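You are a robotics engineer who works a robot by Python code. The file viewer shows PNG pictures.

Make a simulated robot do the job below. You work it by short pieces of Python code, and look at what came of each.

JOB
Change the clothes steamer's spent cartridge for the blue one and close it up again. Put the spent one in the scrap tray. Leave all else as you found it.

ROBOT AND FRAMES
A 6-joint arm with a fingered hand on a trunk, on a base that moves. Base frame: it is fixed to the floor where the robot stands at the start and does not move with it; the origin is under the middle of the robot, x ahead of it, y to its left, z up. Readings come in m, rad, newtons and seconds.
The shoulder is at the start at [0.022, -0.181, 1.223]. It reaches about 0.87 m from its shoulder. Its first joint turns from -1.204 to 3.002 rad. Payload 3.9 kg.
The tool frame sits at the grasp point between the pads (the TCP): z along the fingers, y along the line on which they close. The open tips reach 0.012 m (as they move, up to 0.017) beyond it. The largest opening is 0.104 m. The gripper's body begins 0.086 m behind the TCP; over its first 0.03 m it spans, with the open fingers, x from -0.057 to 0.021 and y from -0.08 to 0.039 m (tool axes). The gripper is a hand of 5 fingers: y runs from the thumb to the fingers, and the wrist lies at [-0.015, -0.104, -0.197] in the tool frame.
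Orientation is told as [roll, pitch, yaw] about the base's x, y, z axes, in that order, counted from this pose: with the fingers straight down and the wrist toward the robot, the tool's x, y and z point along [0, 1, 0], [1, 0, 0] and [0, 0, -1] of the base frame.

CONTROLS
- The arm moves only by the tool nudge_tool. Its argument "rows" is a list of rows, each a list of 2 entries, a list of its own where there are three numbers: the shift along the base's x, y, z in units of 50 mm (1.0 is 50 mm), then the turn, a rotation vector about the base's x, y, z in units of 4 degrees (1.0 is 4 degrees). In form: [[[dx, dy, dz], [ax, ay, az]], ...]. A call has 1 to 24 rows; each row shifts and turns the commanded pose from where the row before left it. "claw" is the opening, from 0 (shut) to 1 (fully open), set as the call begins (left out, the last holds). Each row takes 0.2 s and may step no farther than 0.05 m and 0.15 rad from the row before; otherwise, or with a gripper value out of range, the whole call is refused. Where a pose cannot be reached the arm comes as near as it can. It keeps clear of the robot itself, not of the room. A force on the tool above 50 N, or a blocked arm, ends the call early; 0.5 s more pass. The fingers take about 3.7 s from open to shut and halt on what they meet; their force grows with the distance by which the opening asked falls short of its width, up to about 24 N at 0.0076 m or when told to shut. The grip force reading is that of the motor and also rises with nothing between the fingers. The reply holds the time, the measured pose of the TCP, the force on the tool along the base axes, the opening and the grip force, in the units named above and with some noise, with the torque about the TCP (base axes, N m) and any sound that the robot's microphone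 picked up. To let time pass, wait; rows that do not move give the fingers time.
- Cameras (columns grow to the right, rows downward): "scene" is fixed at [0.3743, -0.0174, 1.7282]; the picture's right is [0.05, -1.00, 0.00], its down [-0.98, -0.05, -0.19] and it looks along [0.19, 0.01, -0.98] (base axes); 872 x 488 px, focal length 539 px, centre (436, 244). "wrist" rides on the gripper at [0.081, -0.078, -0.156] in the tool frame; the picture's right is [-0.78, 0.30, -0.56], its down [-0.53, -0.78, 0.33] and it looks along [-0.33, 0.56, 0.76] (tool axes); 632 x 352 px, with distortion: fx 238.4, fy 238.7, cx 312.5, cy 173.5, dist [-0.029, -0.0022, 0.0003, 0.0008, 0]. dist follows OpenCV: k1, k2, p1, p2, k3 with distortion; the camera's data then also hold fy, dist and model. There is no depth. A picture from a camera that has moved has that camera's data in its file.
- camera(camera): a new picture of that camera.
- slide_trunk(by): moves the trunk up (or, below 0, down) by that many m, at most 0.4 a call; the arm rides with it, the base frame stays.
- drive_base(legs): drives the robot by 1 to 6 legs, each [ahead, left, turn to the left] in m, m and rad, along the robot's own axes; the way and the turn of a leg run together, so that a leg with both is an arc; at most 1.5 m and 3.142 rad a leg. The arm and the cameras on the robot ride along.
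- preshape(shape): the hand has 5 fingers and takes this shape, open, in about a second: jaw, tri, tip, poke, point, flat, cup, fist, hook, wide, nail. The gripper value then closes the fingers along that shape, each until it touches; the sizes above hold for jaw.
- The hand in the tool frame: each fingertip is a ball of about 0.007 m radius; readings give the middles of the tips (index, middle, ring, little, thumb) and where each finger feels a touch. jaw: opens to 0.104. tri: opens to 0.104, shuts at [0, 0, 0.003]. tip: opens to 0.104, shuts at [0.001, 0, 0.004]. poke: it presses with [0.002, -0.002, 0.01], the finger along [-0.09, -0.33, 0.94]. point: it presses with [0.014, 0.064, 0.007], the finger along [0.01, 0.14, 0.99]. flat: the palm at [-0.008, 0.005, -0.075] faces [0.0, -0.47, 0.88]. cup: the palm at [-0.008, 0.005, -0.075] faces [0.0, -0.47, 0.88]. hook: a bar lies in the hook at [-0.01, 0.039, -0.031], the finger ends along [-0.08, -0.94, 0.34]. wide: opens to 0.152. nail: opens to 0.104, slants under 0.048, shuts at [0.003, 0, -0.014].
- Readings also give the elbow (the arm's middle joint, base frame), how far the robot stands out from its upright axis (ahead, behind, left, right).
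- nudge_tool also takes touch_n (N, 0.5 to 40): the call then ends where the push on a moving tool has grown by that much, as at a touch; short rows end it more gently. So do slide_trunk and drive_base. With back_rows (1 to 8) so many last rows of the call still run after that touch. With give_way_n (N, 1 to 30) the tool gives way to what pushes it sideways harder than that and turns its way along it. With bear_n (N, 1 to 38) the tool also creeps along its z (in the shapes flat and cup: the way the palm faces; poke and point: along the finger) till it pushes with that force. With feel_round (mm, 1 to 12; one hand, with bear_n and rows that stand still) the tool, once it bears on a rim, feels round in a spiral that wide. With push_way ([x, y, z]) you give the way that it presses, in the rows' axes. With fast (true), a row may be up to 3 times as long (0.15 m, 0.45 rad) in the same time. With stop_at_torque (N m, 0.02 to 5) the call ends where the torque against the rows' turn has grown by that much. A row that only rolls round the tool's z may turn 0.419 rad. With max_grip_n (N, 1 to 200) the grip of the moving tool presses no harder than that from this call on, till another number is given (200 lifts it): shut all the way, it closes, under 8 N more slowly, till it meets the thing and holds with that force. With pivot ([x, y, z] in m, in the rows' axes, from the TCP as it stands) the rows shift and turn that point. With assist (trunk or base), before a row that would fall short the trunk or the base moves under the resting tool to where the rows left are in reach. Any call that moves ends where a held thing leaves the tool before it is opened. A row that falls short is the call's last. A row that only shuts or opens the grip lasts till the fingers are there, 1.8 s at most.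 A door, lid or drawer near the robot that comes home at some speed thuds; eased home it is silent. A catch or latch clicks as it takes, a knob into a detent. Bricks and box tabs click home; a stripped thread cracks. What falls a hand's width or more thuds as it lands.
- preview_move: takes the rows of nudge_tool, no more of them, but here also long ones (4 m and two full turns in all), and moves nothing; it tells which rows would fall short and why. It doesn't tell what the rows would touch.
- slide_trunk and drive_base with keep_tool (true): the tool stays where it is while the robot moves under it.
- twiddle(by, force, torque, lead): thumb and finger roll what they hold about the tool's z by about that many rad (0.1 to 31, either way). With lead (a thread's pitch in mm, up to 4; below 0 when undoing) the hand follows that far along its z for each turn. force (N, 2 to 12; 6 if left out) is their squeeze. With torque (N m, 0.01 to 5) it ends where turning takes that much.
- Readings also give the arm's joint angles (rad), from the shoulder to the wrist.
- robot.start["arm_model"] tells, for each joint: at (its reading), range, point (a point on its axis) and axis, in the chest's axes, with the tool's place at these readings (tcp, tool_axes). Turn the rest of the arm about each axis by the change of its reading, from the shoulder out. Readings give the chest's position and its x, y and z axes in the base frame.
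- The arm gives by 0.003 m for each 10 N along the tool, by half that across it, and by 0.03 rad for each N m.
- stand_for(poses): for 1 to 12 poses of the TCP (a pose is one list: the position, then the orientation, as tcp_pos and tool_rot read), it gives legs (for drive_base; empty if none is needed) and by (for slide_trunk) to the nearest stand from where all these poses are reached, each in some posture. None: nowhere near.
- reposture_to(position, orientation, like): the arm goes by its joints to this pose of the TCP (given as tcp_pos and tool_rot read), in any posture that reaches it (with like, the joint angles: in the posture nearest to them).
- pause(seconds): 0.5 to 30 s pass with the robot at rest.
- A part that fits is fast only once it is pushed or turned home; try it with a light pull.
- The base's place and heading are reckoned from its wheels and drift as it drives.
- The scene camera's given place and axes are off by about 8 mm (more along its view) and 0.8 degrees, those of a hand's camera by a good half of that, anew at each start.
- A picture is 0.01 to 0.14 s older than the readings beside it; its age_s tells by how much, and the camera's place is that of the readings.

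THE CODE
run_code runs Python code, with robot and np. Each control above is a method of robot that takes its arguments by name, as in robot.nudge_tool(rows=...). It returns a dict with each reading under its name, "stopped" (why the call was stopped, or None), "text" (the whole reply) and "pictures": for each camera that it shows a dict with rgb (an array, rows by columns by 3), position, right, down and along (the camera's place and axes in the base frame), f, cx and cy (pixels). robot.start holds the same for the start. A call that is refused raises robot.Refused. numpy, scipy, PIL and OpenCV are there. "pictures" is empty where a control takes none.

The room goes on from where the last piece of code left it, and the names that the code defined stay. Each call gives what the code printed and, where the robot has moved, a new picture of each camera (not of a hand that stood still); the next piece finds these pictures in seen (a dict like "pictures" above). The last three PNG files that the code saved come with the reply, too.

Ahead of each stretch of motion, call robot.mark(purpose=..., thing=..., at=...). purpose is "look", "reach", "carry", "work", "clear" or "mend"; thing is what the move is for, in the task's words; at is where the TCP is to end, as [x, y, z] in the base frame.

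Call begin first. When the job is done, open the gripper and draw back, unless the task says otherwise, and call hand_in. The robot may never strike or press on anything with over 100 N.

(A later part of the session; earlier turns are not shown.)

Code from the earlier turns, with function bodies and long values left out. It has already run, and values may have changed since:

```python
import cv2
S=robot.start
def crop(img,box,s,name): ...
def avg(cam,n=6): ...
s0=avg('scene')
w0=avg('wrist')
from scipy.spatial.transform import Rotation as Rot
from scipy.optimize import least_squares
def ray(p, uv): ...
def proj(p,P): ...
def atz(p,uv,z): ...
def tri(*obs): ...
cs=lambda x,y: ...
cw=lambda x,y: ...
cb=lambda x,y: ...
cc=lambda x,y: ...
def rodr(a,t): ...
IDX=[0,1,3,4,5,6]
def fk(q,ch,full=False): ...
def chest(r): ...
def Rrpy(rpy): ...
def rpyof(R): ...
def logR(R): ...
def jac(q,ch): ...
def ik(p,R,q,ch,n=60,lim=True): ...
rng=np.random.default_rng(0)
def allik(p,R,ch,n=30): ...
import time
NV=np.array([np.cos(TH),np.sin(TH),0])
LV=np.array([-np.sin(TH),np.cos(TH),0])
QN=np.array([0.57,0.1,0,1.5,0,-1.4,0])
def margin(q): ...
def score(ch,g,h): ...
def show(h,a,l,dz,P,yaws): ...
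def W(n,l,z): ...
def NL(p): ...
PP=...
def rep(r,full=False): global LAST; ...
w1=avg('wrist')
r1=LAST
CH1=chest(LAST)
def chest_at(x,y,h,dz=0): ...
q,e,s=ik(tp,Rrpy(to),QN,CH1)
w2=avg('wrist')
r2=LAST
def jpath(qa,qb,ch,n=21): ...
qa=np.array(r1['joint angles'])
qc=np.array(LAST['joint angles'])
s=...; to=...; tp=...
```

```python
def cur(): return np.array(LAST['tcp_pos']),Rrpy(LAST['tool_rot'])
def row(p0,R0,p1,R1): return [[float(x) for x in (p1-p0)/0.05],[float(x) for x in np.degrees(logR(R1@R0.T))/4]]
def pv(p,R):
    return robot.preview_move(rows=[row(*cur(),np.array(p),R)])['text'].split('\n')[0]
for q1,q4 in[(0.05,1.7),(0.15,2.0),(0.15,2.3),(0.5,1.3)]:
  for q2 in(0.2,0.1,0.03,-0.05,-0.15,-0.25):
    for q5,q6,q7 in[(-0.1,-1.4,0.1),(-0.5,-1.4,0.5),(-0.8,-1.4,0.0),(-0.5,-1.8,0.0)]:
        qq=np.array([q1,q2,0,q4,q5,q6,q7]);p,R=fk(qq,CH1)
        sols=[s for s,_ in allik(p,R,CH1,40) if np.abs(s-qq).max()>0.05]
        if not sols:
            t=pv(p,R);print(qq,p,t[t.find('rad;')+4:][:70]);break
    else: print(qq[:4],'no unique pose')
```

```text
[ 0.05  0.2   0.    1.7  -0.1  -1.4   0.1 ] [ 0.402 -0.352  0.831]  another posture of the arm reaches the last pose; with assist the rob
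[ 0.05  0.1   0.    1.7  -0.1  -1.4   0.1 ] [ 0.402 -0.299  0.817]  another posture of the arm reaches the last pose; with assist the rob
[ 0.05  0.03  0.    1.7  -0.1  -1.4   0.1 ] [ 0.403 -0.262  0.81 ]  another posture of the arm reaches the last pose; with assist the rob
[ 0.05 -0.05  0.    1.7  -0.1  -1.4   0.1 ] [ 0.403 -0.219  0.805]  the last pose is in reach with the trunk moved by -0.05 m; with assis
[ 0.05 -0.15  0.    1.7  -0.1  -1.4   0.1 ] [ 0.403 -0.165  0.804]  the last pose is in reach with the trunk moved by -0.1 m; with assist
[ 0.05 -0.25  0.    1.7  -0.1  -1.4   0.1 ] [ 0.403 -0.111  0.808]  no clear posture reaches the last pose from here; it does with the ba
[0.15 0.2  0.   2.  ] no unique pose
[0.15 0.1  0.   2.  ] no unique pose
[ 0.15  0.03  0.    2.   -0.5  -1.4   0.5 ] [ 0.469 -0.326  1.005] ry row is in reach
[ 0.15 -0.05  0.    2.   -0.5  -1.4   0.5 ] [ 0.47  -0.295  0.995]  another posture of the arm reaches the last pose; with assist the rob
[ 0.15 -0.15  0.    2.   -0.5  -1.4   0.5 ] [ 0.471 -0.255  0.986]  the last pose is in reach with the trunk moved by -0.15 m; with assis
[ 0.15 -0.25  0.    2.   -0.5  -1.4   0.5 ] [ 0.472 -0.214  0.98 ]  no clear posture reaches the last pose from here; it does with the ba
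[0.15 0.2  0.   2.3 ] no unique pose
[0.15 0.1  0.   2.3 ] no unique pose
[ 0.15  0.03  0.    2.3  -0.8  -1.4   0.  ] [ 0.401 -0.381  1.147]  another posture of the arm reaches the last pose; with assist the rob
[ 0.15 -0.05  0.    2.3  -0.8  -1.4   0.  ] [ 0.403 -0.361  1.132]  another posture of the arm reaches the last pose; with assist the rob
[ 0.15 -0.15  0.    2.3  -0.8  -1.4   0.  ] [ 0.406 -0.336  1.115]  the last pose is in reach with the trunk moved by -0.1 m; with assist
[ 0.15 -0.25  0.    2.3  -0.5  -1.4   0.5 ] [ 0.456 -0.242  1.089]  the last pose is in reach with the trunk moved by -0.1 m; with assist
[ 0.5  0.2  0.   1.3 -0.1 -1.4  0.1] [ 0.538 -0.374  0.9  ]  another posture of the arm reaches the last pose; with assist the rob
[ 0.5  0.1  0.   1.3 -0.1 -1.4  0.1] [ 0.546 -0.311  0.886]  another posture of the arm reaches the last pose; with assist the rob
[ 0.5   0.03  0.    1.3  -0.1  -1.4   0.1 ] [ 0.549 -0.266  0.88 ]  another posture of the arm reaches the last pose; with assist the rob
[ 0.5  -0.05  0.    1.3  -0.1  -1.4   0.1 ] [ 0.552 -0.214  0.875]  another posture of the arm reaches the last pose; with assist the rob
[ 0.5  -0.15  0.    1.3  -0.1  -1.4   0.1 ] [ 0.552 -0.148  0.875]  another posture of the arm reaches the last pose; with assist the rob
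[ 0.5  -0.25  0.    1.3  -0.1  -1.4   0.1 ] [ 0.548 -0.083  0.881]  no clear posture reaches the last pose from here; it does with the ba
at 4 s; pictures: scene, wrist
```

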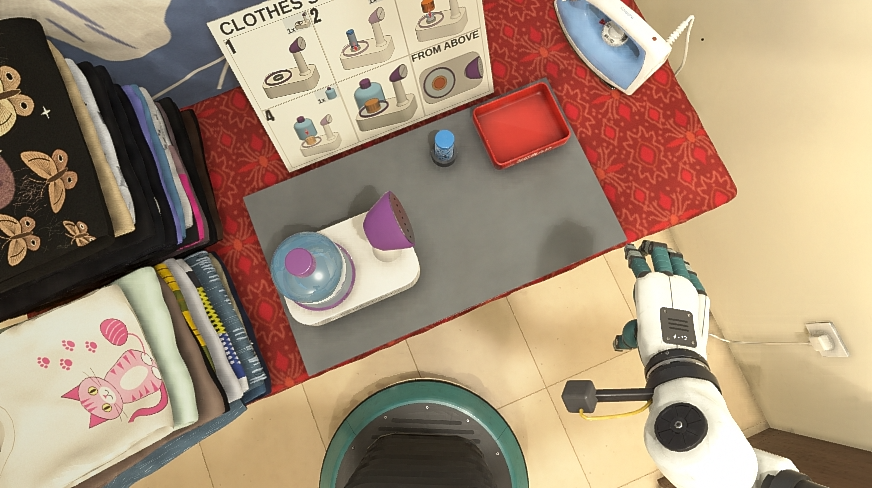

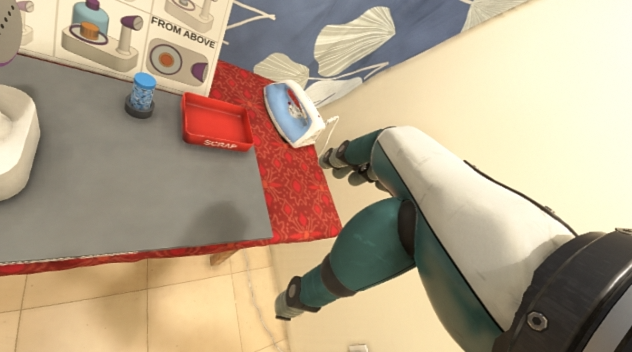

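```python
res=[]
QH=[qc,np.array([-0.85,2.5,0,1.8,0.3,-0.3,2.3]),np.array([-0.76,2.39,0,1.6,-1.6,0.25,-2.0])]
for x in(0.40,0.43,0.46,0.49):
 for y in(-0.28,-0.32,-0.36,-0.4):
  for z in(1.04,1.07):
   for yaw in(-0.6,-0.4,-0.2,0,0.2):
    for pit in(0,-0.2):
        tp=np.array([x,y,z]);R=Rrpy([0,pit,yaw])
        qq,e,s=ik(tp,R,QN,CH1,n=25)
        if e>1e-4 or qq[1]<0.15 or s<0.05 or margin(qq)<0.15 or np.linalg.det(jac(qq,CH1)[2])>0: continue
        P=jpath(qc,qq,CH1,11);d=P[-1]-P[0];t=np.clip((P-P[0])@d/(d@d),0,1)
        dev=np.linalg.norm(P-P[0]-t[:,None]*d,axis=1).max()
        dev2=np.linalg.norm(P-P[0]-np.linspace(0,1,11)[:,None]*d,axis=1).max()
        eh=min(ik(tp,R,h,CH1,n=25)[1] for h in QH)
        res.append((round(dev,3),round(dev2,3),round(eh,3),x,y,z,pit,yaw,qq,round(s,3)))
res.sort(key=lambda r:r[0])
for r_ in res[:14]:print(*r_)
print()
for r_ in [a for a in res if a[2]>0.004][:14]:print(*r_)
print()
for r_ in [a for a in res if a[4]>-0.33][:14]:print(*r_)
```

```text
0.079 0.125 0.0 0.49 -0.4 1.04 -0.2 0.2 [ 0.029  1.003  0.     1.967  0.92  -0.967  0.167] 0.054
0.085 0.129 0.0 0.49 -0.4 1.04 -0.2 0 [ 0.042  0.889  0.     2.014  0.652 -1.087  0.386] 0.058
0.089 0.141 0.0 0.49 -0.4 1.07 -0.2 -0.2 [ 0.134  0.786  0.     2.072  0.459 -1.313  0.54 ] 0.056
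0.092 0.135 0.0 0.49 -0.36 1.07 -0.2 0.2 [ 0.115  0.904  0.     2.078  0.83  -1.152  0.23 ] 0.054
0.095 0.136 0.0 0.46 -0.4 1.04 -0.2 -0.4 [ 0.027  0.688  0.     2.129  0.212 -1.375  0.705] 0.056
0.096 0.133 0.0 0.46 -0.36 1.04 -0.2 -0.2 [ 0.019  0.656  0.     2.188  0.307 -1.341  0.547] 0.056
0.097 0.131 0.0 0.43 -0.36 1.04 -0.2 -0.4 [-0.02   0.549  0.     2.268  0.09  -1.483  0.662] 0.051
0.098 0.124 0.0 0.46 -0.32 1.04 -0.2 0.2 [-0.012  0.8    0.     2.204  0.671 -1.167  0.281] 0.052
0.101 0.138 0.0 0.43 -0.4 1.04 -0.2 -0.6 [-0.     0.598  0.     2.197  0.023 -1.528  0.82 ] 0.053
0.102 0.144 0.0 0.49 -0.36 1.07 -0.2 0 [ 0.145  0.755  0.     2.115  0.573 -1.301  0.377] 0.058
0.102 0.145 0.0 0.49 -0.4 1.04 -0.2 -0.2 [ 0.093  0.733  0.     2.033  0.407 -1.25   0.51 ] 0.065
0.104 0.14 0.0 0.49 -0.36 1.04 -0.2 0.2 [ 0.08   0.841  0.     2.042  0.783 -1.116  0.179] 0.062
0.106 0.131 0.0 0.43 -0.32 1.04 -0.2 -0.2 [-0.018  0.485  0.     2.32   0.172 -1.461  0.48 ] 0.051
0.11 0.138 0.0 0.4 -0.36 1.04 -0.2 -0.6 [-0.029  0.404  0.     2.318 -0.136 -1.617  0.703] 0.053


0.098 0.124 0.0 0.46 -0.32 1.04 -0.2 0.2 [-0.012  0.8    0.     2.204  0.671 -1.167  0.281] 0.052
0.106 0.131 0.0 0.43 -0.32 1.04 -0.2 -0.2 [-0.018  0.485  0.     2.32   0.172 -1.461  0.48 ] 0.051
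0.113 0.138 0.0 0.46 -0.32 1.04 -0.2 0 [ 0.035  0.604  0.     2.227  0.413 -1.338  0.364] 0.057
0.126 0.16 0.0 0.43 -0.32 1.07 -0.2 -0.4 [ 0.137  0.273  0.     2.321 -0.079 -1.681  0.434] 0.057
0.126 0.158 0.0 0.46 -0.32 1.07 -0.2 -0.2 [ 0.158  0.425  0.     2.258  0.183 -1.573  0.401] 0.058
0.127 0.156 0.0 0.49 -0.32 1.07 -0.2 0.2 [ 0.181  0.696  0.     2.137  0.687 -1.329  0.193] 0.062
0.128 0.14 0.0 0.43 -0.28 1.04 -0.2 0 [ 0.003  0.409  0.     2.355  0.268 -1.47   0.286] 0.052
0.132 0.157 0.0 0.43 -0.32 1.04 -0.2 -0.4 [ 0.063  0.257  0.     2.281 -0.103 -1.571  0.447] 0.064
0.133 0.158 0.0 0.46 -0.32 1.04 -0.2 -0.2 [ 0.095  0.397  0.     2.218  0.146 -1.476  0.387] 0.065
0.134 0.15 0.0 0.46 -0.28 1.07 -0.2 0.2 [ 0.128  0.579  0.     2.286  0.569 -1.441  0.22 ] 0.053
0.136 0.16 0.0 0.49 -0.32 1.04 -0.2 0.2 [ 0.134  0.651  0.     2.101  0.645 -1.271  0.148] 0.069
0.137 0.167 0.0 0.49 -0.32 1.07 -0.2 0 [ 0.211  0.53   0.     2.159  0.421 -1.459  0.286] 0.065
0.142 0.152 0.0 0.46 -0.28 1.04 -0.2 0.2 [ 0.073  0.533  0.     2.247  0.524 -1.371  0.169] 0.06
0.145 0.18 0.0 0.46 -0.32 1.07 0 0.2 [ 0.265  0.666  0.     2.152  0.729 -1.626  0.196] 0.056
at 4 s; pictures: none, as the robot has not moved
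```

```python
for q1,q4 in[(0.6,1.4),(0.3,1.8),(0.25,2.1),(0.15,2.34)]:
  for q6 in(-1.3,-1.5,-1.65,-1.8,-1.92):
    qq=np.array([q1,0.08,0,q4,-0.35,q6,0.2]);p,R=fk(qq,CH1)
    sols=[s for s,_ in allik(p,R,CH1,60) if np.abs(s-qq).max()>0.05]
    t=pv(p,R);print(qq,p,len(sols),[round(s[1],2) for s in sols],t[t.find('rad;')+4:][:60] if 'rad;' in t else t[:30])
```

```text
[ 0.6   0.08  0.    1.4  -0.35 -1.3   0.2 ] [ 0.61  -0.342  1.012] 0 []  another posture of the arm reaches the last pose; with assi
[ 0.6   0.08  0.    1.4  -0.35 -1.5   0.2 ] [ 0.57  -0.342  0.993] 0 []  another posture of the arm reaches the last pose; with assi
[ 0.6   0.08  0.    1.4  -0.35 -1.65  0.2 ] [ 0.538 -0.34   0.983] 0 []  another posture of the arm reaches the last pose; with assi
[ 0.6   0.08  0.    1.4  -0.35 -1.8   0.2 ] [ 0.506 -0.335  0.978] 0 []  another posture of the arm reaches the last pose; with assi
[ 0.6   0.08  0.    1.4  -0.35 -1.92  0.2 ] [ 0.48  -0.33   0.977] 0 []  another posture of the arm reaches the last pose; with assi
[ 0.3   0.08  0.    1.8  -0.35 -1.3   0.2 ] [ 0.533 -0.332  1.002] 0 []  another posture of the arm reaches the last pose; with assi
[ 0.3   0.08  0.    1.8  -0.35 -1.5   0.2 ] [ 0.495 -0.333  0.979] 0 []  another posture of the arm reaches the last pose; with assi
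[ 0.3   0.08  0.    1.8  -0.35 -1.65  0.2 ] [ 0.464 -0.332  0.966] 0 []  another posture of the arm reaches the last pose; with assi
[ 0.3   0.08  0.    1.8  -0.35 -1.8   0.2 ] [ 0.432 -0.328  0.958] 0 []  another posture of the arm reaches the last pose; with assi
[ 0.3   0.08  0.    1.8  -0.35 -1.92  0.2 ] [ 0.406 -0.324  0.954] 0 []  another posture of the arm reaches the last pose; with assi
[ 0.25  0.08  0.    2.1  -0.35 -1.3   0.2 ] [ 0.512 -0.322  1.095] 1 [np.float64(2.43)] every row is in reach
[ 0.25  0.08  0.    2.1  -0.35 -1.5   0.2 ] [ 0.481 -0.325  1.064] 1 [np.float64(2.44)] every row is in reach
[ 0.25  0.08  0.    2.1  -0.35 -1.65  0.2 ] [ 0.454 -0.324  1.044] 1 [np.float64(2.45)] every row is in reach
[ 0.25  0.08  0.    2.1  -0.35 -1.8   0.2 ] [ 0.425 -0.321  1.028] 1 [np.float64(2.46)] every row is in reach
[ 0.25  0.08  0.    2.1  -0.35 -1.92  0.2 ] [ 0.401 -0.318  1.018] 2 [np.float64(0.69), np.float64(2.48)] every row is in reach
[ 0.15  0.08  0.    2.34 -0.35 -1.3   0.2 ] [ 0.467 -0.315  1.14 ] 1 [np.float64(2.18)] every row is in reach
[ 0.15  0.08  0.    2.34 -0.35 -1.5   0.2 ] [ 0.441 -0.318  1.104] 1 [np.float64(2.17)] every row is in reach
[ 0.15  0.08  0.    2.34 -0.35 -1.65  0.2 ] [ 0.417 -0.318  1.081] 2 [np.float64(0.94), np.float64(2.17)] every row is in reach
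[ 0.15  0.08  0.    2.34 -0.35 -1.8   0.2 ] [ 0.391 -0.316  1.061] 2 [np.float64(2.18), np.float64(0.93)] every row is in reach
[ 0.15  0.08  0.    2.34 -0.35 -1.92  0.2 ] [ 0.368 -0.312  1.048] 2 [np.float64(2.19), np.float64(0.92)] every row is in reach
at 4 s; pictures: scene, wrist
```

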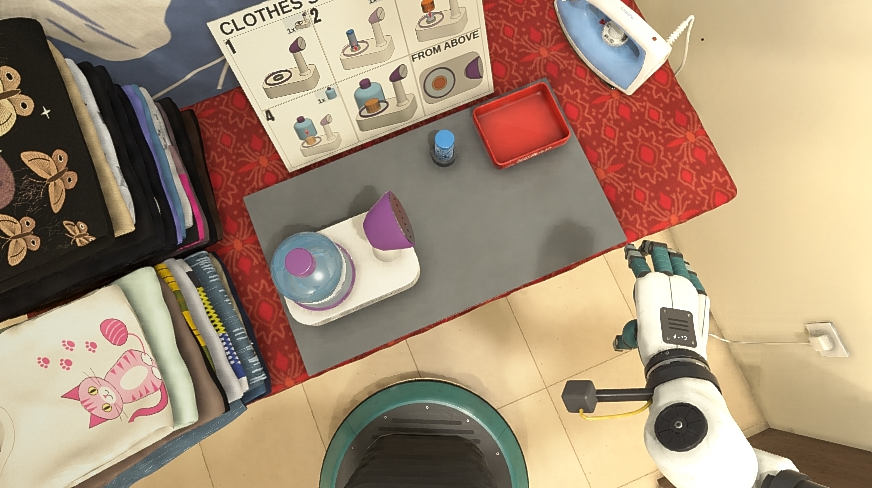

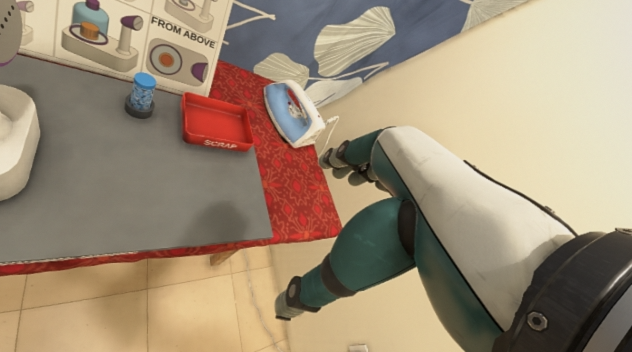

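```python
res=[];t0=time.time()
while time.time()-t0<25:
    qq=rng.uniform([-0.1,0.1,0,1.2,-1.0,-1.85,-0.6],[0.7,1.0,0,2.3,1.0,-0.9,1.2])
    tp,R=fk(qq,CH1);e=rpyof(R)
    if not(1.035<tp[2]<1.12 and 0.4<tp[0]<0.62 and -0.5<tp[1]<-0.2 and abs(e[0])<0.25 and -0.5<e[1]<0.1 and -0.9<e[2]<0.4):continue
    J=jac(qq,CH1)[2];s=np.linalg.svd(J)[1][-1]
    if s<0.055 or np.linalg.det(J)>0: continue
    P=jpath(qc,qq,CH1,11);d=P[-1]-P[0];t=np.clip((P-P[0])@d/(d@d),0,1)
    dev=np.linalg.norm(P-P[0]-t[:,None]*d,axis=1).max()
    eh=min(ik(tp,R,h,CH1,n=25)[1] for h in QH)
    if eh>0.002: res.append((round(dev,3),round(eh,3),tp,e,qq,round(s,3)))
res.sort(key=lambda r:r[0])
for r_ in res[:14]:print(*r_)
```

```text
0.081 0.003 [ 0.532 -0.363  1.104] [ 0.098 -0.445  0.062] [ 0.119  0.868  0.     2.034  0.706 -0.905  0.369] 0.065
0.088 0.011 [ 0.516 -0.329  1.088] [ 0.205 -0.423  0.019] [ 0.059  0.821  0.     2.102  0.681 -0.912  0.458] 0.065
0.103 0.002 [ 0.562 -0.456  1.078] [-0.167 -0.408  0.065] [ 0.243  0.784  0.     1.786  0.559 -0.926  0.117] 0.085
0.107 0.024 [ 0.562 -0.416  1.079] [ 0.121 -0.437 -0.18 ] [ 0.217  0.722  0.     1.851  0.486 -0.938  0.433] 0.089
0.115 0.013 [ 0.55  -0.445  1.044] [ 0.122 -0.363 -0.271] [ 0.177  0.739  0.     1.788  0.45  -0.937  0.501] 0.09
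0.117 0.022 [ 0.476 -0.262  1.048] [ 0.06  -0.434  0.327] [-0.054  0.682  0.     2.224  0.708 -0.931  0.125] 0.066
0.119 0.027 [ 0.536 -0.318  1.087] [-0.038 -0.486  0.255] [ 0.146  0.671  0.     2.067  0.648 -0.963  0.096] 0.078
0.131 0.008 [ 0.54  -0.359  1.038] [ 0.06  -0.378  0.045] [ 0.149  0.646  0.     1.93   0.576 -0.98   0.212] 0.09
0.138 0.011 [ 0.545 -0.497  1.069] [ 0.114 -0.148 -0.093] [ 0.419  0.876  0.     1.56   0.905 -1.18   0.115] 0.074
0.139 0.003 [ 0.571 -0.494  1.105] [ 0.247 -0.193 -0.426] [ 0.486  0.79   0.     1.593  0.646 -1.211  0.494] 0.082
0.141 0.008 [ 0.527 -0.295  1.083] [ 0.163 -0.395  0.022] [ 0.185  0.551  0.     2.108  0.532 -1.152  0.319] 0.077
0.153 0.034 [ 0.58  -0.436  1.039] [ 0.239 -0.39  -0.498] [ 0.277  0.555  0.     1.691  0.203 -0.948  0.655] 0.11
0.156 0.014 [ 0.501 -0.278  1.047] [ 0.175 -0.289  0.055] [ 0.13   0.512  0.     2.134  0.548 -1.229  0.291] 0.076
0.159 0.01 [ 0.548 -0.473  1.111] [ 0.035 -0.084  0.036] [ 0.582  0.801  0.     1.583  0.852 -1.43  -0.004] 0.075
at 4 s; pictures: none, as the robot has not moved
```

```python
tp=np.array([0.478,-0.265,1.055]);to=[0.06,-0.43,0.28]
q,e,s=ik(tp,Rrpy(to),QN,CH1);print(q,e,s,[ik(tp,Rrpy(to),h,CH1)[1] for h in QH],[a for a,_ in allik(tp,Rrpy(to),CH1,60)])
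try:
    r=rep(robot.reposture_to(position=[float(x) for x in tp],orientation=to,like=[float(x) for x in q]),True)
    w3=avg('wrist');s3=avg('scene');r3=LAST
except robot.Refused as ex: print('refused',ex)
```

```text
[-0.035  0.657  0.     2.238  0.646 -0.977  0.175] 1.535666071081349e-07 0.06455681295430794 [np.float64(9.511344899719259e-06), np.float64(2.6545257727208457e-08), np.float64(0.07286248941908406)] [array([-0.828,  2.119,  0.   ,  1.921, -1.06 , -0.479,  2.958]), array([-0.035,  0.657,  0.   ,  2.238,  0.646, -0.977,  0.175]), array([-0.808,  2.499,  0.   ,  2.228,  2.555,  0.801, -0.344])]
time_s: 8.5
tcp_pos: [0.4793, -0.2648, 1.0555]
tool_rot: [0.059, -0.427, 0.279]
force: [0.4, 0.2, 0.3]
moment: [0.03, 0.01, 0.0]
finger_gap: 0.1038
finger_force: 0.0
shape: jaw
fingertips: [[0.0063, 0.0587, 0.0034], [-0.0113, 0.0591, 0.0039], [-0.0284, 0.0592, 0.0008], [-0.0437, 0.0568, -0.019], [0.0005, -0.0591, 0.0017]]
joint angles: [-0.021, 0.634, 0.0, 2.244, 0.637, -1.007, 0.166]
elbow: [0.0335, -0.3773, 1.0601]
trunk travel left (down, up): [-0.428, 0.029]
robot x, y, heading: [-0.0008, 0.0007, -0.001]
stands out: [0.549, 0.284, 0.284, 0.457]
chest position: [-0.0282, -0.0049, 1.325]
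chest axes: [[1.0, 0.0, -0.0031], [0.0, 1.0, 0.0031], [0.0031, -0.0031, 1.0]]
at 9 s; pictures: scene, wrist
```

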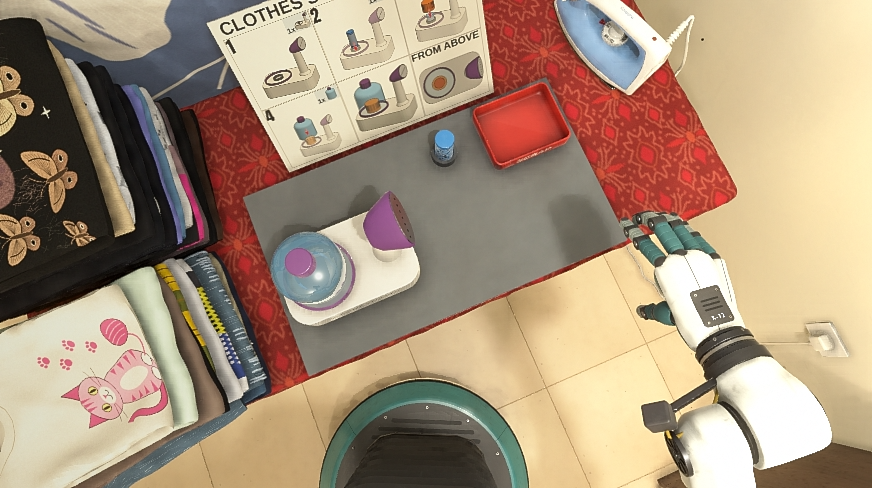

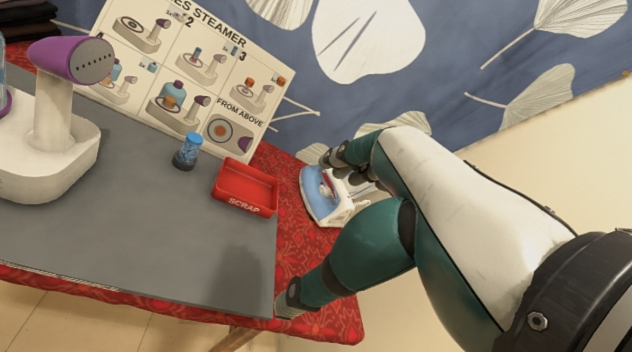

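```python
crop(w3['rgb'],(0,0,310,230),5,'a.png')
crop(w3['rgb'],(210,35,300,125),12,'b.png')
print(tri((s0,cb(914,287)),(w3,(92.5,61))))
```

```text
(array([0.554, 0.042, 0.966]), [0.004, 0.004])
at 9 s; pictures: a.png, b.png
```

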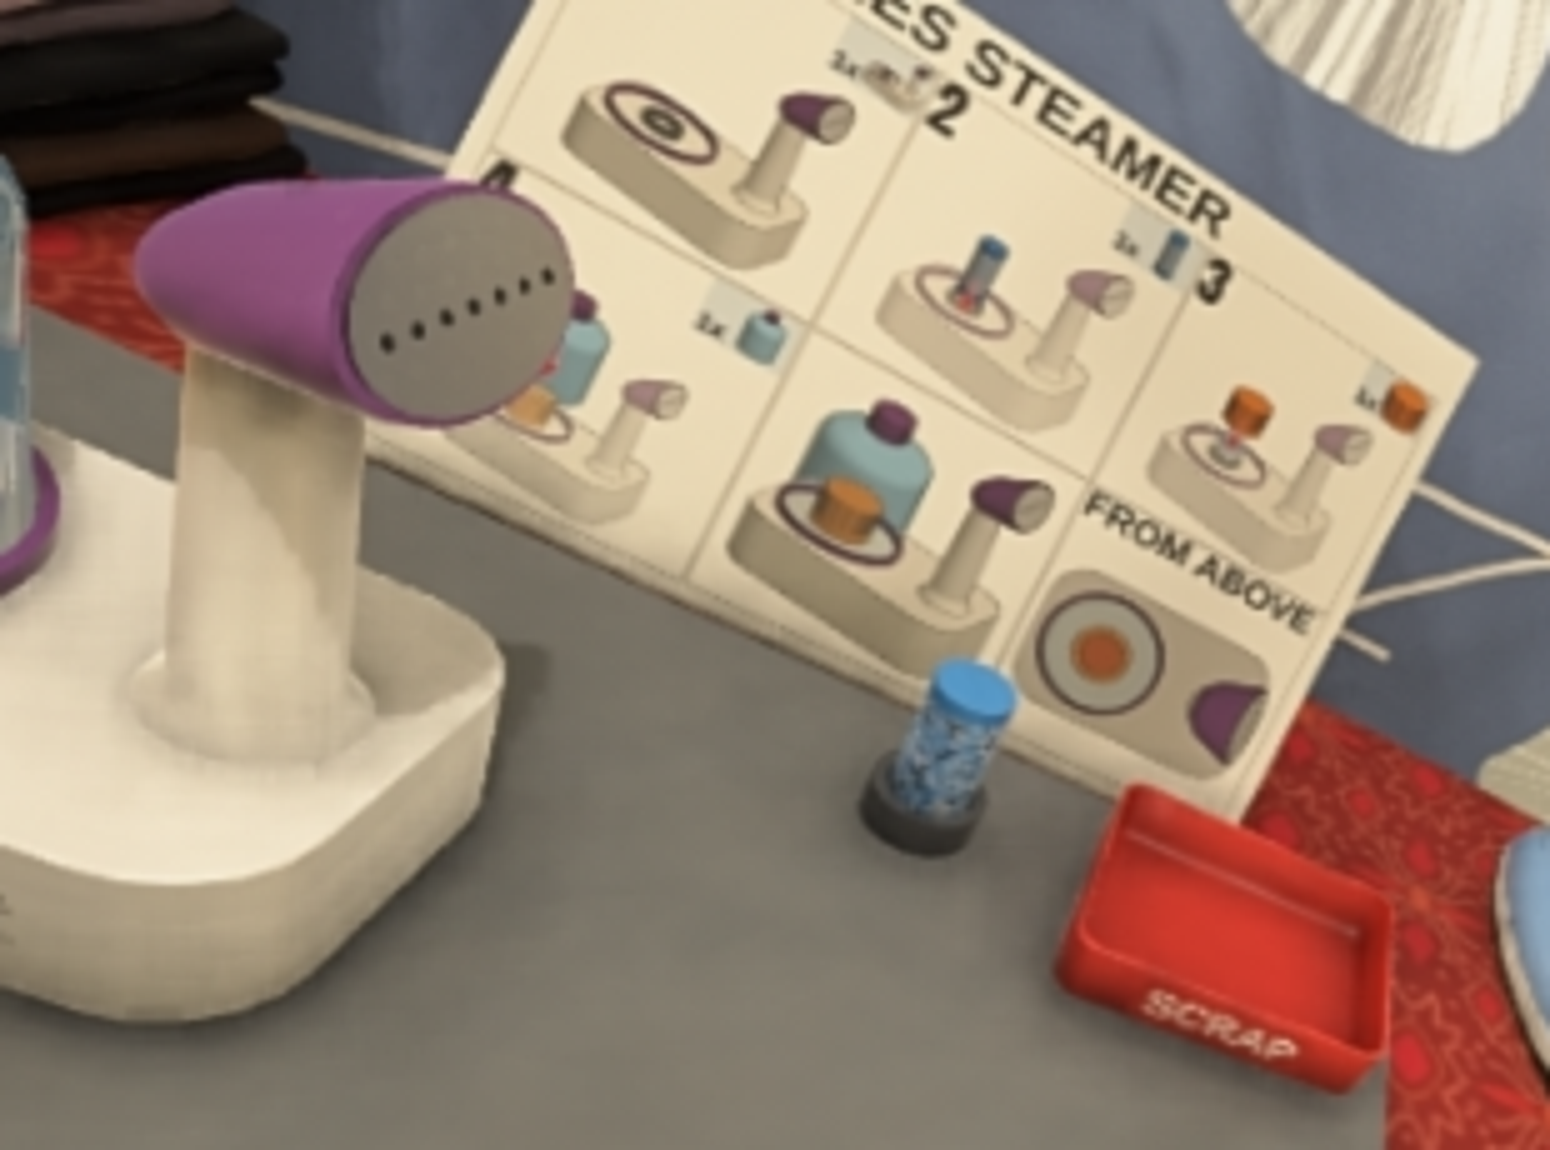

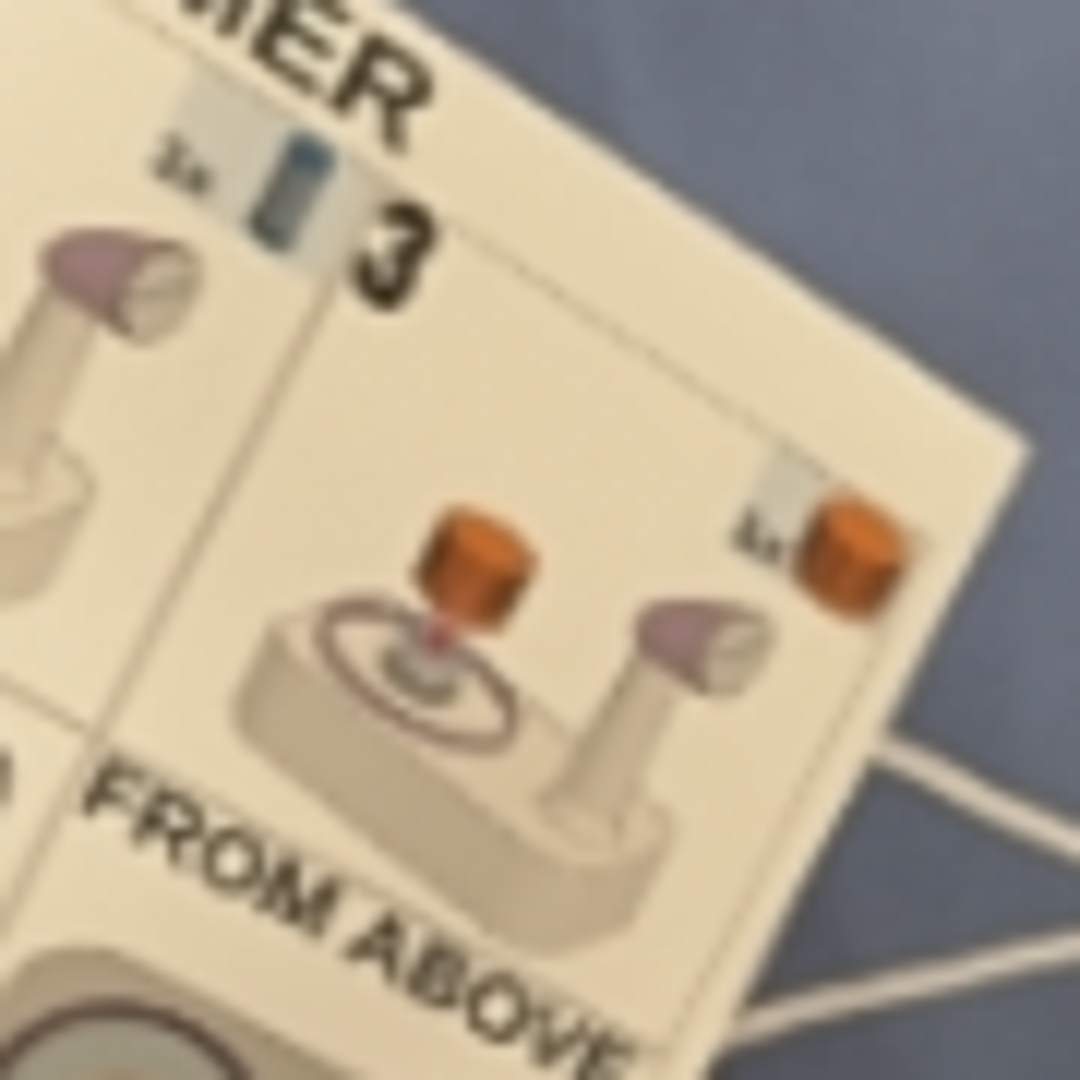

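```python
r=rep(robot.drive_base(legs=[[0.006,-0.031,float(np.radians(53))]]),True)
w4=avg('wrist');s4=avg('scene');r4=LAST
print({a:b for a,b in s4.items() if a!='rgb'})
```

```text
time_s: 11.2
tcp_pos: [0.5208, 0.1964, 1.0539]
tool_rot: [0.061, -0.427, 1.202]
force: [-0.4, -0.5, 0.8]
moment: [-0.02, -0.01, 0.0]
finger_gap: 0.1038
finger_force: 0.0
shape: jaw
fingertips: [[0.0063, 0.0587, 0.0034], [-0.0113, 0.0591, 0.0039], [-0.0284, 0.0592, 0.0008], [-0.0437, 0.0568, -0.019], [0.0005, -0.0591, 0.0017]]
joint angles: [-0.019, 0.634, 0.0, 2.246, 0.635, -1.009, 0.166]
elbow: [0.3383, -0.2243, 1.0571]
trunk travel left (down, up): [-0.427, 0.03]
robot x, y, heading: [0.0198, -0.0251, 0.924]
stands out: [0.549, 0.308, 0.297, 0.456]
chest position: [0.0052, -0.0506, 1.3235]
chest axes: [[0.6049, 0.7963, -0.0035], [-0.7963, 0.6049, 0.0035], [0.0049, 0.0007, 1.0]]
{'position': array([ 0.374, -0.017,  1.728]), 'right': array([ 0.048, -0.999,  0.   ]), 'down': array([-0.981, -0.047, -0.189]), 'along': array([ 0.189,  0.009, -0.982]), 'f': 539.1, 'cx': 436.0, 'cy': 244.0, 'age_s': 0.095}
at 11 s; pictures: scene, wrist
```

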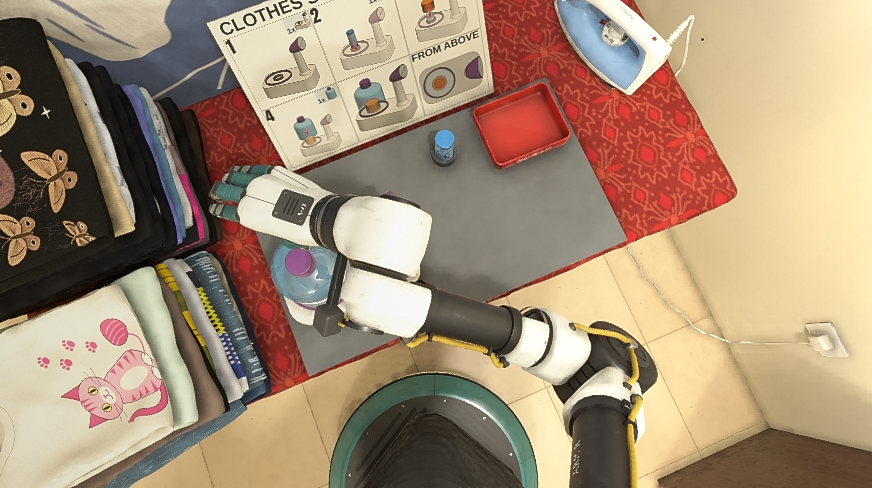

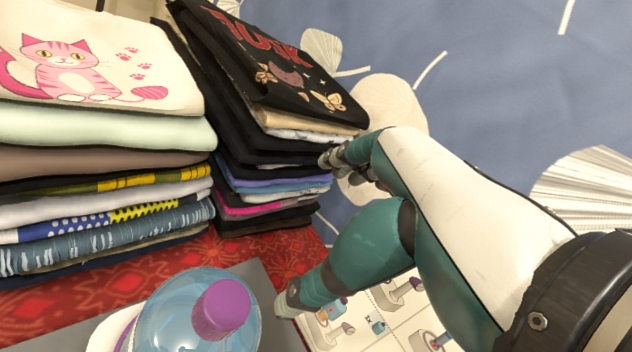

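```python
CH=chest(LAST)
# nominal wrist camera in the tool frame
def camM(p): return np.stack([p['right'],p['down'],p['along']],1)
def ortho(M):
    u,_,v=np.linalg.svd(M);return u@v
tt=[];MM=[]
for w,r in[(w0,S),(w1,r1),(w2,r2),(w3,r3),(w4,r4)]:
    Rt=Rrpy(r['tool_rot']);tt.append(Rt.T@(w['position']-r['tcp_pos']));MM.append(Rt.T@camM(w))
CT=np.median(tt,0);CM=ortho(np.median(MM,0));print(np.array(tt)*1000,CM)
X=np.zeros(15) # scene t,r ; wrist t,r (camera axes) ; pre-drive frame x,y,h
def fix(p,pre=False,X_=None):
    x=X if X_ is None else X_
    q=dict(p);M=ortho(camM(p));pos=np.array(p['position'],float)
    if 'dist' in p:
        pos=pos+M@x[6:9];M=M@Rot.from_rotvec(x[9:12]).as_matrix()
        if pre:
            Rz=rodr([0,0,1],x[14]);pos=Rz@pos+[x[12],x[13],0];M=Rz@M
    else:
        pos=pos+M@x[0:3];M=M@Rot.from_rotvec(x[3:6]).as_matrix()
    q['position']=pos;q['right'],q['down'],q['along']=M.T;return q
handmask=np.ones((352,632),np.uint8)
cv2.fillPoly(handmask,[np.array([(312,150),(385,120),(430,125),(632,215),(632,352),(420,352),(400,280),(320,322),(268,325),(270,285),(320,250),(345,200),(315,180)])],0)
def orth(p,o,u,v,nu,nv,res=0.001,mask=None):
    a,b=np.meshgrid(np.arange(nu)*res,np.arange(nv)*res)
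    P=o+a.reshape(-1,1)*u+b.reshape(-1,1)*v
    uv=proj(p,P).astype(np.float32).reshape(nv,nu,2)-0.5
    d=P-p['position'];ok=((d@p['along'])/np.linalg.norm(d,axis=1)>0.5).reshape(nv,nu)
    im=cv2.remap(p['rgb'],uv[...,0],uv[...,1],cv2.INTER_CUBIC)
    m=np.ones(p['rgb'].shape[:2],np.uint8) if mask is None else mask
    return im,cv2.remap(m,uv[...,0],uv[...,1],cv2.INTER_NEAREST)*ok
# sheet plane
A_=tri((s0,cs(940,102)),(w3,(1247/5,822/5)),(w1,(1207/4.5,222/4.5)));print(A_)
B_=tri((s0,(195+545/4.5,70/4.5)),(w3,(950/5,110/5)));print(B_)
C_=tri((s0,(195+378/4.5,348/4.5)),(w3,(662/5,123/5)));print(C_)
D_=tri((s0,(195+1100/4.5,372/4.5)),(w3,(1101/5,654/5)));print(D_)
print([NL(a[0]) for a in(A_,B_,C_,D_)])
crop(w4['rgb'],(80,220,440,352),4.2,'a.png')
print(tri((s0,cb(293,548)),(w4,(228,304))))
```

```text
[[  81.01   -78.093 -154.241]
 [  80.063  -76.907 -155.11 ]
 [  82.094  -77.211 -153.676]
 [  79.977  -79.563 -154.032]
 [  82.336  -79.144 -156.527]] [[-0.777 -0.534 -0.333]
 [ 0.296 -0.777  0.556]
 [-0.556  0.334  0.761]]
(array([ 0.868, -0.111,  0.761]), [0.0055, 0.0056, 0.0005])
(array([0.876, 0.196, 0.965]), [0.0009, 0.0009])
(array([0.802, 0.266, 0.9  ]), [0.0019, 0.0019])
(array([ 0.864, -0.   ,  0.789]), [0.0, 0.0])
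[array([ 0.729, -0.484,  0.761]), array([ 0.872, -0.213,  0.965]), array([ 0.837, -0.117,  0.9  ]), array([ 0.775, -0.383,  0.789])]
(array([0.491, 0.178, 0.954]), [0.0101, 0.0101])
at 11 s; pictures: a.png
```

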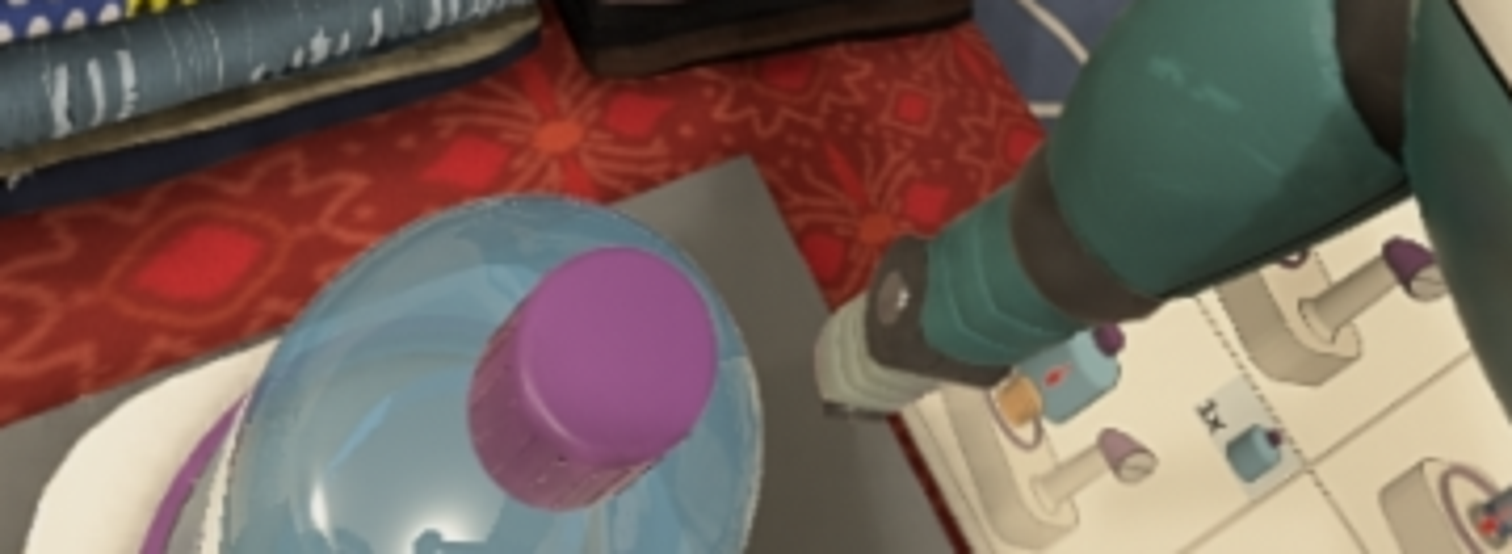

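```python
def prep(im):
    g=im.astype(np.float32);return cv2.GaussianBlur(g,(0,0),1.3)-cv2.GaussianBlur(g,(0,0),10)
def redmask(im):
    r,g,b=[im[...,i].astype(float) for i in range(3)]
    return ((r>1.35*g)&(r>1.5*b)&(r>60)).astype(np.uint8)
def match(ws,pre,plane,search=25,half=20,step=20,thr=0.7):
    o,u,v,nu,nv,kind=plane
    a=fix(s0);b=fix(ws,pre)
    ma=np.ones((488,872),np.uint8);mb=handmask.copy()
    if kind=='cloth':
        ma=redmask(s0['rgb']);mb=mb*redmask(ws['rgb']);ma[75:175,465:578]=0
    A,mA=orth(a,o,u,v,nu,nv,mask=ma);B,mB=orth(b,o,u,v,nu,nv,mask=mb)
    FA,FB=prep(A),prep(B);out=[]
    for j in range(half+search,nv-half-search,step):
        for i in range(half+search,nu-half-search,step):
            if mA[j-half:j+half+1,i-half:i+half+1].mean()<0.97:continue
            T=FA[j-half:j+half+1,i-half:i+half+1]
            g=T.mean(2);gy,gx=np.gradient(g);ev=np.linalg.eigvalsh([[np.mean(gx*gx),np.mean(gx*gy)],[np.mean(gx*gy),np.mean(gy*gy)]])
            if ev[0]<0.3 or ev[0]/ev[1]<0.25:continue
            c=cv2.matchTemplate(FB[j-half-search:j+half+search+1,i-half-search:i+half+search+1],T,cv2.TM_CCOEFF_NORMED)
            y,x=np.unravel_index(c.argmax(),c.shape)
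            if c[y,x]<thr or min(x,y)==0 or max(x,y)==2*search:continue
            dx=x-search+0.5*(c[y,x-1]-c[y,x+1])/(c[y,x-1]-2*c[y,x]+c[y,x+1]);dy=y-search+0.5*(c[y-1,x]-c[y+1,x])/(c[y-1,x]-2*c[y,x]+c[y+1,x])
            jj,ii=j+y-search,i+x-search
            if mB[jj-half:jj+half+1,ii-half:ii+half+1].mean()<0.95:continue
            P=o+0.001*(i*u+j*v);Q=P+0.001*(dx*u+dy*v)
            out.append((proj(a,P)[0],proj(b,Q)[0],c[y,x],dx,dy))
    return out
up=(W(.872,0,.965)-W(.74,0,.755));up/=np.linalg.norm(up)
PL=dict(cloth=(W(0.35,0.2,0.742),-LV,NV,1050,620,'cloth'),sheet=(W(.74,-0.04,.755)-0.02*up,-LV,up,460,330,'sheet'))
VIEWS=[(w0,True),(w1,True),(w2,True),(w3,True),(w4,False)]
def allmatch(search):
    M=[]
    for k,(w,pre) in enumerate(VIEWS):
        for n,pl in PL.items():
            m=match(w,pre,pl,search=search)
            if m:
                d=np.array([a[3:] for a in m]);print(k,n,len(m),np.median(d,0),d.std(0))
                M.append((k,n,np.array([a[0] for a in m]),np.array([a[1] for a in m])))
    return M
MT=allmatch(25)
def rays(p,uv):
    uv=np.atleast_2d(uv).astype(float)
    K=np.array([[p['f'],0,p['cx']],[0,p.get('fy',p['f']),p['cy']],[0,0,1]])
    xy=cv2.undistortPoints(uv[:,None],K,np.array(p.get('dist',np.zeros(5)),float))[:,0]
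    d=xy[:,:1]*p['right']+xy[:,1:]*p['down']+p['along'];return d/np.linalg.norm(d,axis=1,keepdims=True)
sn=np.cross(-LV,up)
def planes(y):
    return dict(cloth=(np.array([0,0,0.742+y[0]]),np.array([0,0,1.])),sheet=(W(.8,-.27,.85)+sn*y[1],sn+y[2]*LV+y[3]*up))
MAN=[] # (scene uv, [(view,uv)...])
MAN.append((cb(293,548),[(4,(80+619/4.2,220+351/4.2))]))
MAN.append((cb(914,287),[(3,(474/5,306/5))]))
MAN.append((cc(268,413),[(3,(974/5,686/5)),(1,(964/4.5,110/4.5))]))
MAN.append((cs(1364,577),[(1,(1385/4.5,851/4.5)),(0,(332.5,175))]))
MAN.append((cs(138,440),[(4,(80+749/4.2,220+155/4.2))]))
SIG=np.array([.006,.006,.012,.01,.01,.01,.004,.004,.006,.006,.006,.006,.01,.01,.02])
def resid(z,det=False):
    x=z[:15];pl=planes(z[15:19]);a=fix(s0,X_=x);V=[fix(w,pre,x) for w,pre in VIEWS];out=[]
    for k,n,ua,ub in MT:
        o,nn=pl[n];d=rays(a,ua);P=a['position']+d*(((o-a['position'])@nn)/(d@nn))[:,None]
        e=proj(V[k],P)-ub
        if det:print(k,n,len(e),np.median(e,0),np.median(np.abs(e),0))
        out.append(e.ravel()/0.5)
    for su,obs in MAN:
        P,_=tri((a,su),*[(V[k],uv) for k,uv in obs])
        e=np.r_[proj(a,P)[0]-su,np.concatenate([proj(V[k],P)[0]-uv for k,uv in obs])]
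        if det:print(P,NL(P),e)
        out.append(e/0.5)
    out.append(x/SIG);return np.concatenate(out)
def solve(z0):
    global X,Z
    sol=least_squares(resid,z0,loss='cauchy',f_scale=2,x_scale=0.01);Z=sol.x;X=Z[:15];resid(Z,True)
    print(Z*1000);print(np.sqrt(np.diag(np.linalg.inv(sol.jac.T@sol.jac)))*1000)
z=least_squares(resid,np.zeros(19),loss='soft_l1',x_scale=0.01).x;solve(z)
```

```text
0 cloth 61 [ 0.979 -8.025] [1.253 1.095]
1 cloth 62 [  0.109 -10.635] [0.711 0.855]
1 sheet 9 [-0.132 -4.068] [0.316 0.562]
2 cloth 132 [  0.217 -13.987] [0.69 0.79]
2 sheet 51 [-0.454 -5.633] [1.113 1.493]
3 cloth 57 [  3.34  -15.077] [0.475 1.086]
3 sheet 138 [ 0.436 -4.921] [1.149 2.295]
4 cloth 7 [20.481 -5.323] [1.346 0.384]
0 cloth 61 [0.026 0.034] [0.048 0.047]
1 cloth 62 [0.002 0.009] [0.03  0.053]
1 sheet 9 [0.121 0.116] [0.121 0.131]
2 cloth 132 [-0.053 -0.018] [0.054 0.03 ]
2 sheet 51 [-0.053  0.052] [0.112 0.11 ]
3 cloth 57 [ 0.105 -0.027] [0.107 0.105]
3 sheet 138 [-0.007 -0.015] [0.058 0.079]
4 cloth 7 [ 0.057 -0.035] [0.12  0.094]
[0.489 0.169 0.957] [ 0.514 -0.065  0.957] [-0.232  0.073  0.117  0.422]
[0.553 0.021 0.968] [ 0.505 -0.226  0.968] [ 0.023 -0.033 -0.062 -0.01 ]
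[ 0.727 -0.04   0.831] [ 0.634 -0.358  0.831] [-0.42   0.32   0.242  0.154  0.222 -0.114]
[ 0.568 -0.378  0.749] [ 0.341 -0.59   0.749] [-0.361 -0.424 -0.814  0.402  1.1    0.005]
[0.639 0.331 0.753] [0.72  0.014 0.753] [ 0.278 -0.146 -0.14  -0.243]
[  9.434   0.552   4.484  -7.165   9.895  35.37   -3.079   2.303   7.614   1.639  -0.284  12.033  -0.856  -5.414 -20.7    -1.867  15.417  44.146 -28.344]
[1.962 2.528 1.502 1.858 1.869 4.384 1.88  0.893 0.463 1.483 1.432 0.746 1.648 2.348 4.288 2.096 1.886 4.044 2.486]
at 11 s; pictures: none, as the robot has not moved
```

```python
from scipy.interpolate import BSpline
from scipy.spatial.transform import Slerp
def RY(deg,pitch=0,roll=0): return Rrpy([np.radians(roll),np.radians(pitch),np.radians(deg)])
def plan(wps,v=0.16,w=0.5,start=None,blend=0.04):
    """wps: list of (p,R); corners are rounded, speed eased"""
    p0,R0=CMD if start is None else start
    Ps=[np.array(p0,float)]+[np.array(p,float) for p,_ in wps];Rs=[R0]+[R for _,R in wps]
    Y=np.array([np.r_[p,logR(R@R0.T)*v/w] for p,R in zip(Ps,Rs)])
    nrm=lambda d:np.maximum(np.linalg.norm(d[...,:3],axis=-1),np.linalg.norm(d[...,3:],axis=-1))
    pts=[Y[0]]
    for i in range(1,len(Y)-1):
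        a,b=Y[i-1]-Y[i],Y[i+1]-Y[i];A=Y[i]+a*min(0.5,blend/nrm(a));B=Y[i]+b*min(0.5,blend/nrm(b))
        pts+=[(1-t)**2*A+2*t*(1-t)*Y[i]+t*t*B for t in np.linspace(0,1,12)]
    pts=np.array(pts+[Y[-1]]);s=np.r_[0,np.cumsum(nrm(np.diff(pts,axis=0))+1e-9)]
    n=max(2,int(np.ceil(s[-1]/(v*0.2)+2)));n=min(n,24)
    k=np.arange(n);sp=np.minimum(1,np.minimum(k+1,n-k)/3.0);ss=np.r_[0,np.cumsum(sp)]/sp.sum()*s[-1]
    Q=np.stack([np.interp(ss,s,pts[:,j]) for j in range(6)],1)
    poses=[(q[:3],Rot.from_rotvec(q[3:]*w/v).as_matrix()@R0) for q in Q]
    return [row(*poses[i],*poses[i+1]) for i in range(n)],poses
def check(poses):
    q=np.array(LAST['joint angles']);ch=chest(LAST);o=[]
    for p,R in poses:
        q,e,s=ik(p,R,q,ch);o.append((e,s,margin(q),q[1]))
    o=np.array(o);return 'err %.4f smin %.3f margin %.2f q2min %.2f'%(o[:,0].max(),o[:,1].min(),o[:,2].min(),o[:,3].min())
CT=np.array([0.081,-0.078,-0.156])
def tcpcam(w=None):
    w=robot.camera(camera='wrist')['pictures']['wrist'] if w is None else w
    R=ortho(camM(w))@CM.T;return np.array(w['position'])-R@CT,R
def go(wps,v=0.16,w=0.5,blend=0.04,**kw):
    global CMD
    rows,poses=plan(wps,v,w,blend=blend)
    t=robot.preview_move(rows=rows)['text'].split('\n')[0]
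    if 'every row' not in t: raise Exception(t+' '+check(poses))
    r=rep(robot.nudge_tool(rows=rows,**kw))
    m=tcpcam()
    CMD=poses[-1] if not r['stopped'] else m
    print('  cmd',poses[-1][0].round(4).tolist(),'cam-tcp',m[0].round(4).tolist(),rpyof(m[1]))
    return r
r=rep(robot.preshape(shape='tri'))
CMD=tcpcam();print(CMD[0],rpyof(CMD[1]))
YW=48
KN=np.array([0.489,0.169,0.957])
print(check(plan([(KN+[0,0,0.035],RY(YW)),(KN+[0,0,-0.13],RY(YW))])[1]))
robot.mark(purpose='reach',thing='water tank of the clothes steamer',at=[0.489,0.169,0.945])
r=go([(KN+[0,0,0.035],RY(YW))],claw=0.72)
w5=avg('wrist');s5=avg('scene');r5=LAST
crop(w5['rgb'],(180,120,440,352),5,'a.png')
```

```text
{'stopped': None, 'time_s': 12.1, 'tcp_pos': [0.5204, 0.196, 1.0541], 'tool_rot': [0.061, -0.431, 1.202], 'force': [-0.2, -0.3, -0.4], 'moment': [0.01, -0.06, -0.02], 'finger_gap': 0.1019, 'finger_force': 0.1, 'shape': 'tri', 'fingertips': [[0.0087, 0.0582, 0.0027], [-0.0087, 0.059, 0.0043], [-0.0254, -0.0079, -0.0505], [-0.0362, -0.0093, -0.0542], [0.0005, -0.0591, 0.0017]], 'joint angles': [-0.021, 0.634, 0.0, 2.244, 0.635, -1.007, 0.168]}
[0.519 0.195 1.054] [ 0.06  -0.428  1.201]
err 0.0000 smin 0.065 margin 0.26 q2min 0.07
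{'stopped': None, 'time_s': 14.1, 'tcp_pos': [0.4888, 0.1708, 0.9921], 'tool_rot': [0.002, 0.001, 0.838], 'force': [0.2, 0.6, -0.3], 'moment': [0.0, 0.02, 0.01], 'finger_gap': 0.077, 'finger_force': 0.1, 'shape': 'tri', 'fingertips': [[0.007, 0.0451, 0.004], [-0.0087, 0.0433, 0.0041], [-0.025, -0.0068, -0.0561], [-0.0361, -0.0082, -0.0619], [-0.0002, -0.0455, 0.002]], 'joint angles': [0.154, 0.093, 0.0, 2.164, 0.03, -1.672, 0.113], "joints allow a turn about the tool's z of": [0.524, -1.571]}
  cmd [0.489, 0.169, 0.992] cam-tcp [0.488, 0.1703, 0.9918] [-0.     0.003  0.838]
at 14 s; pictures: scene, wrist, a.png
```

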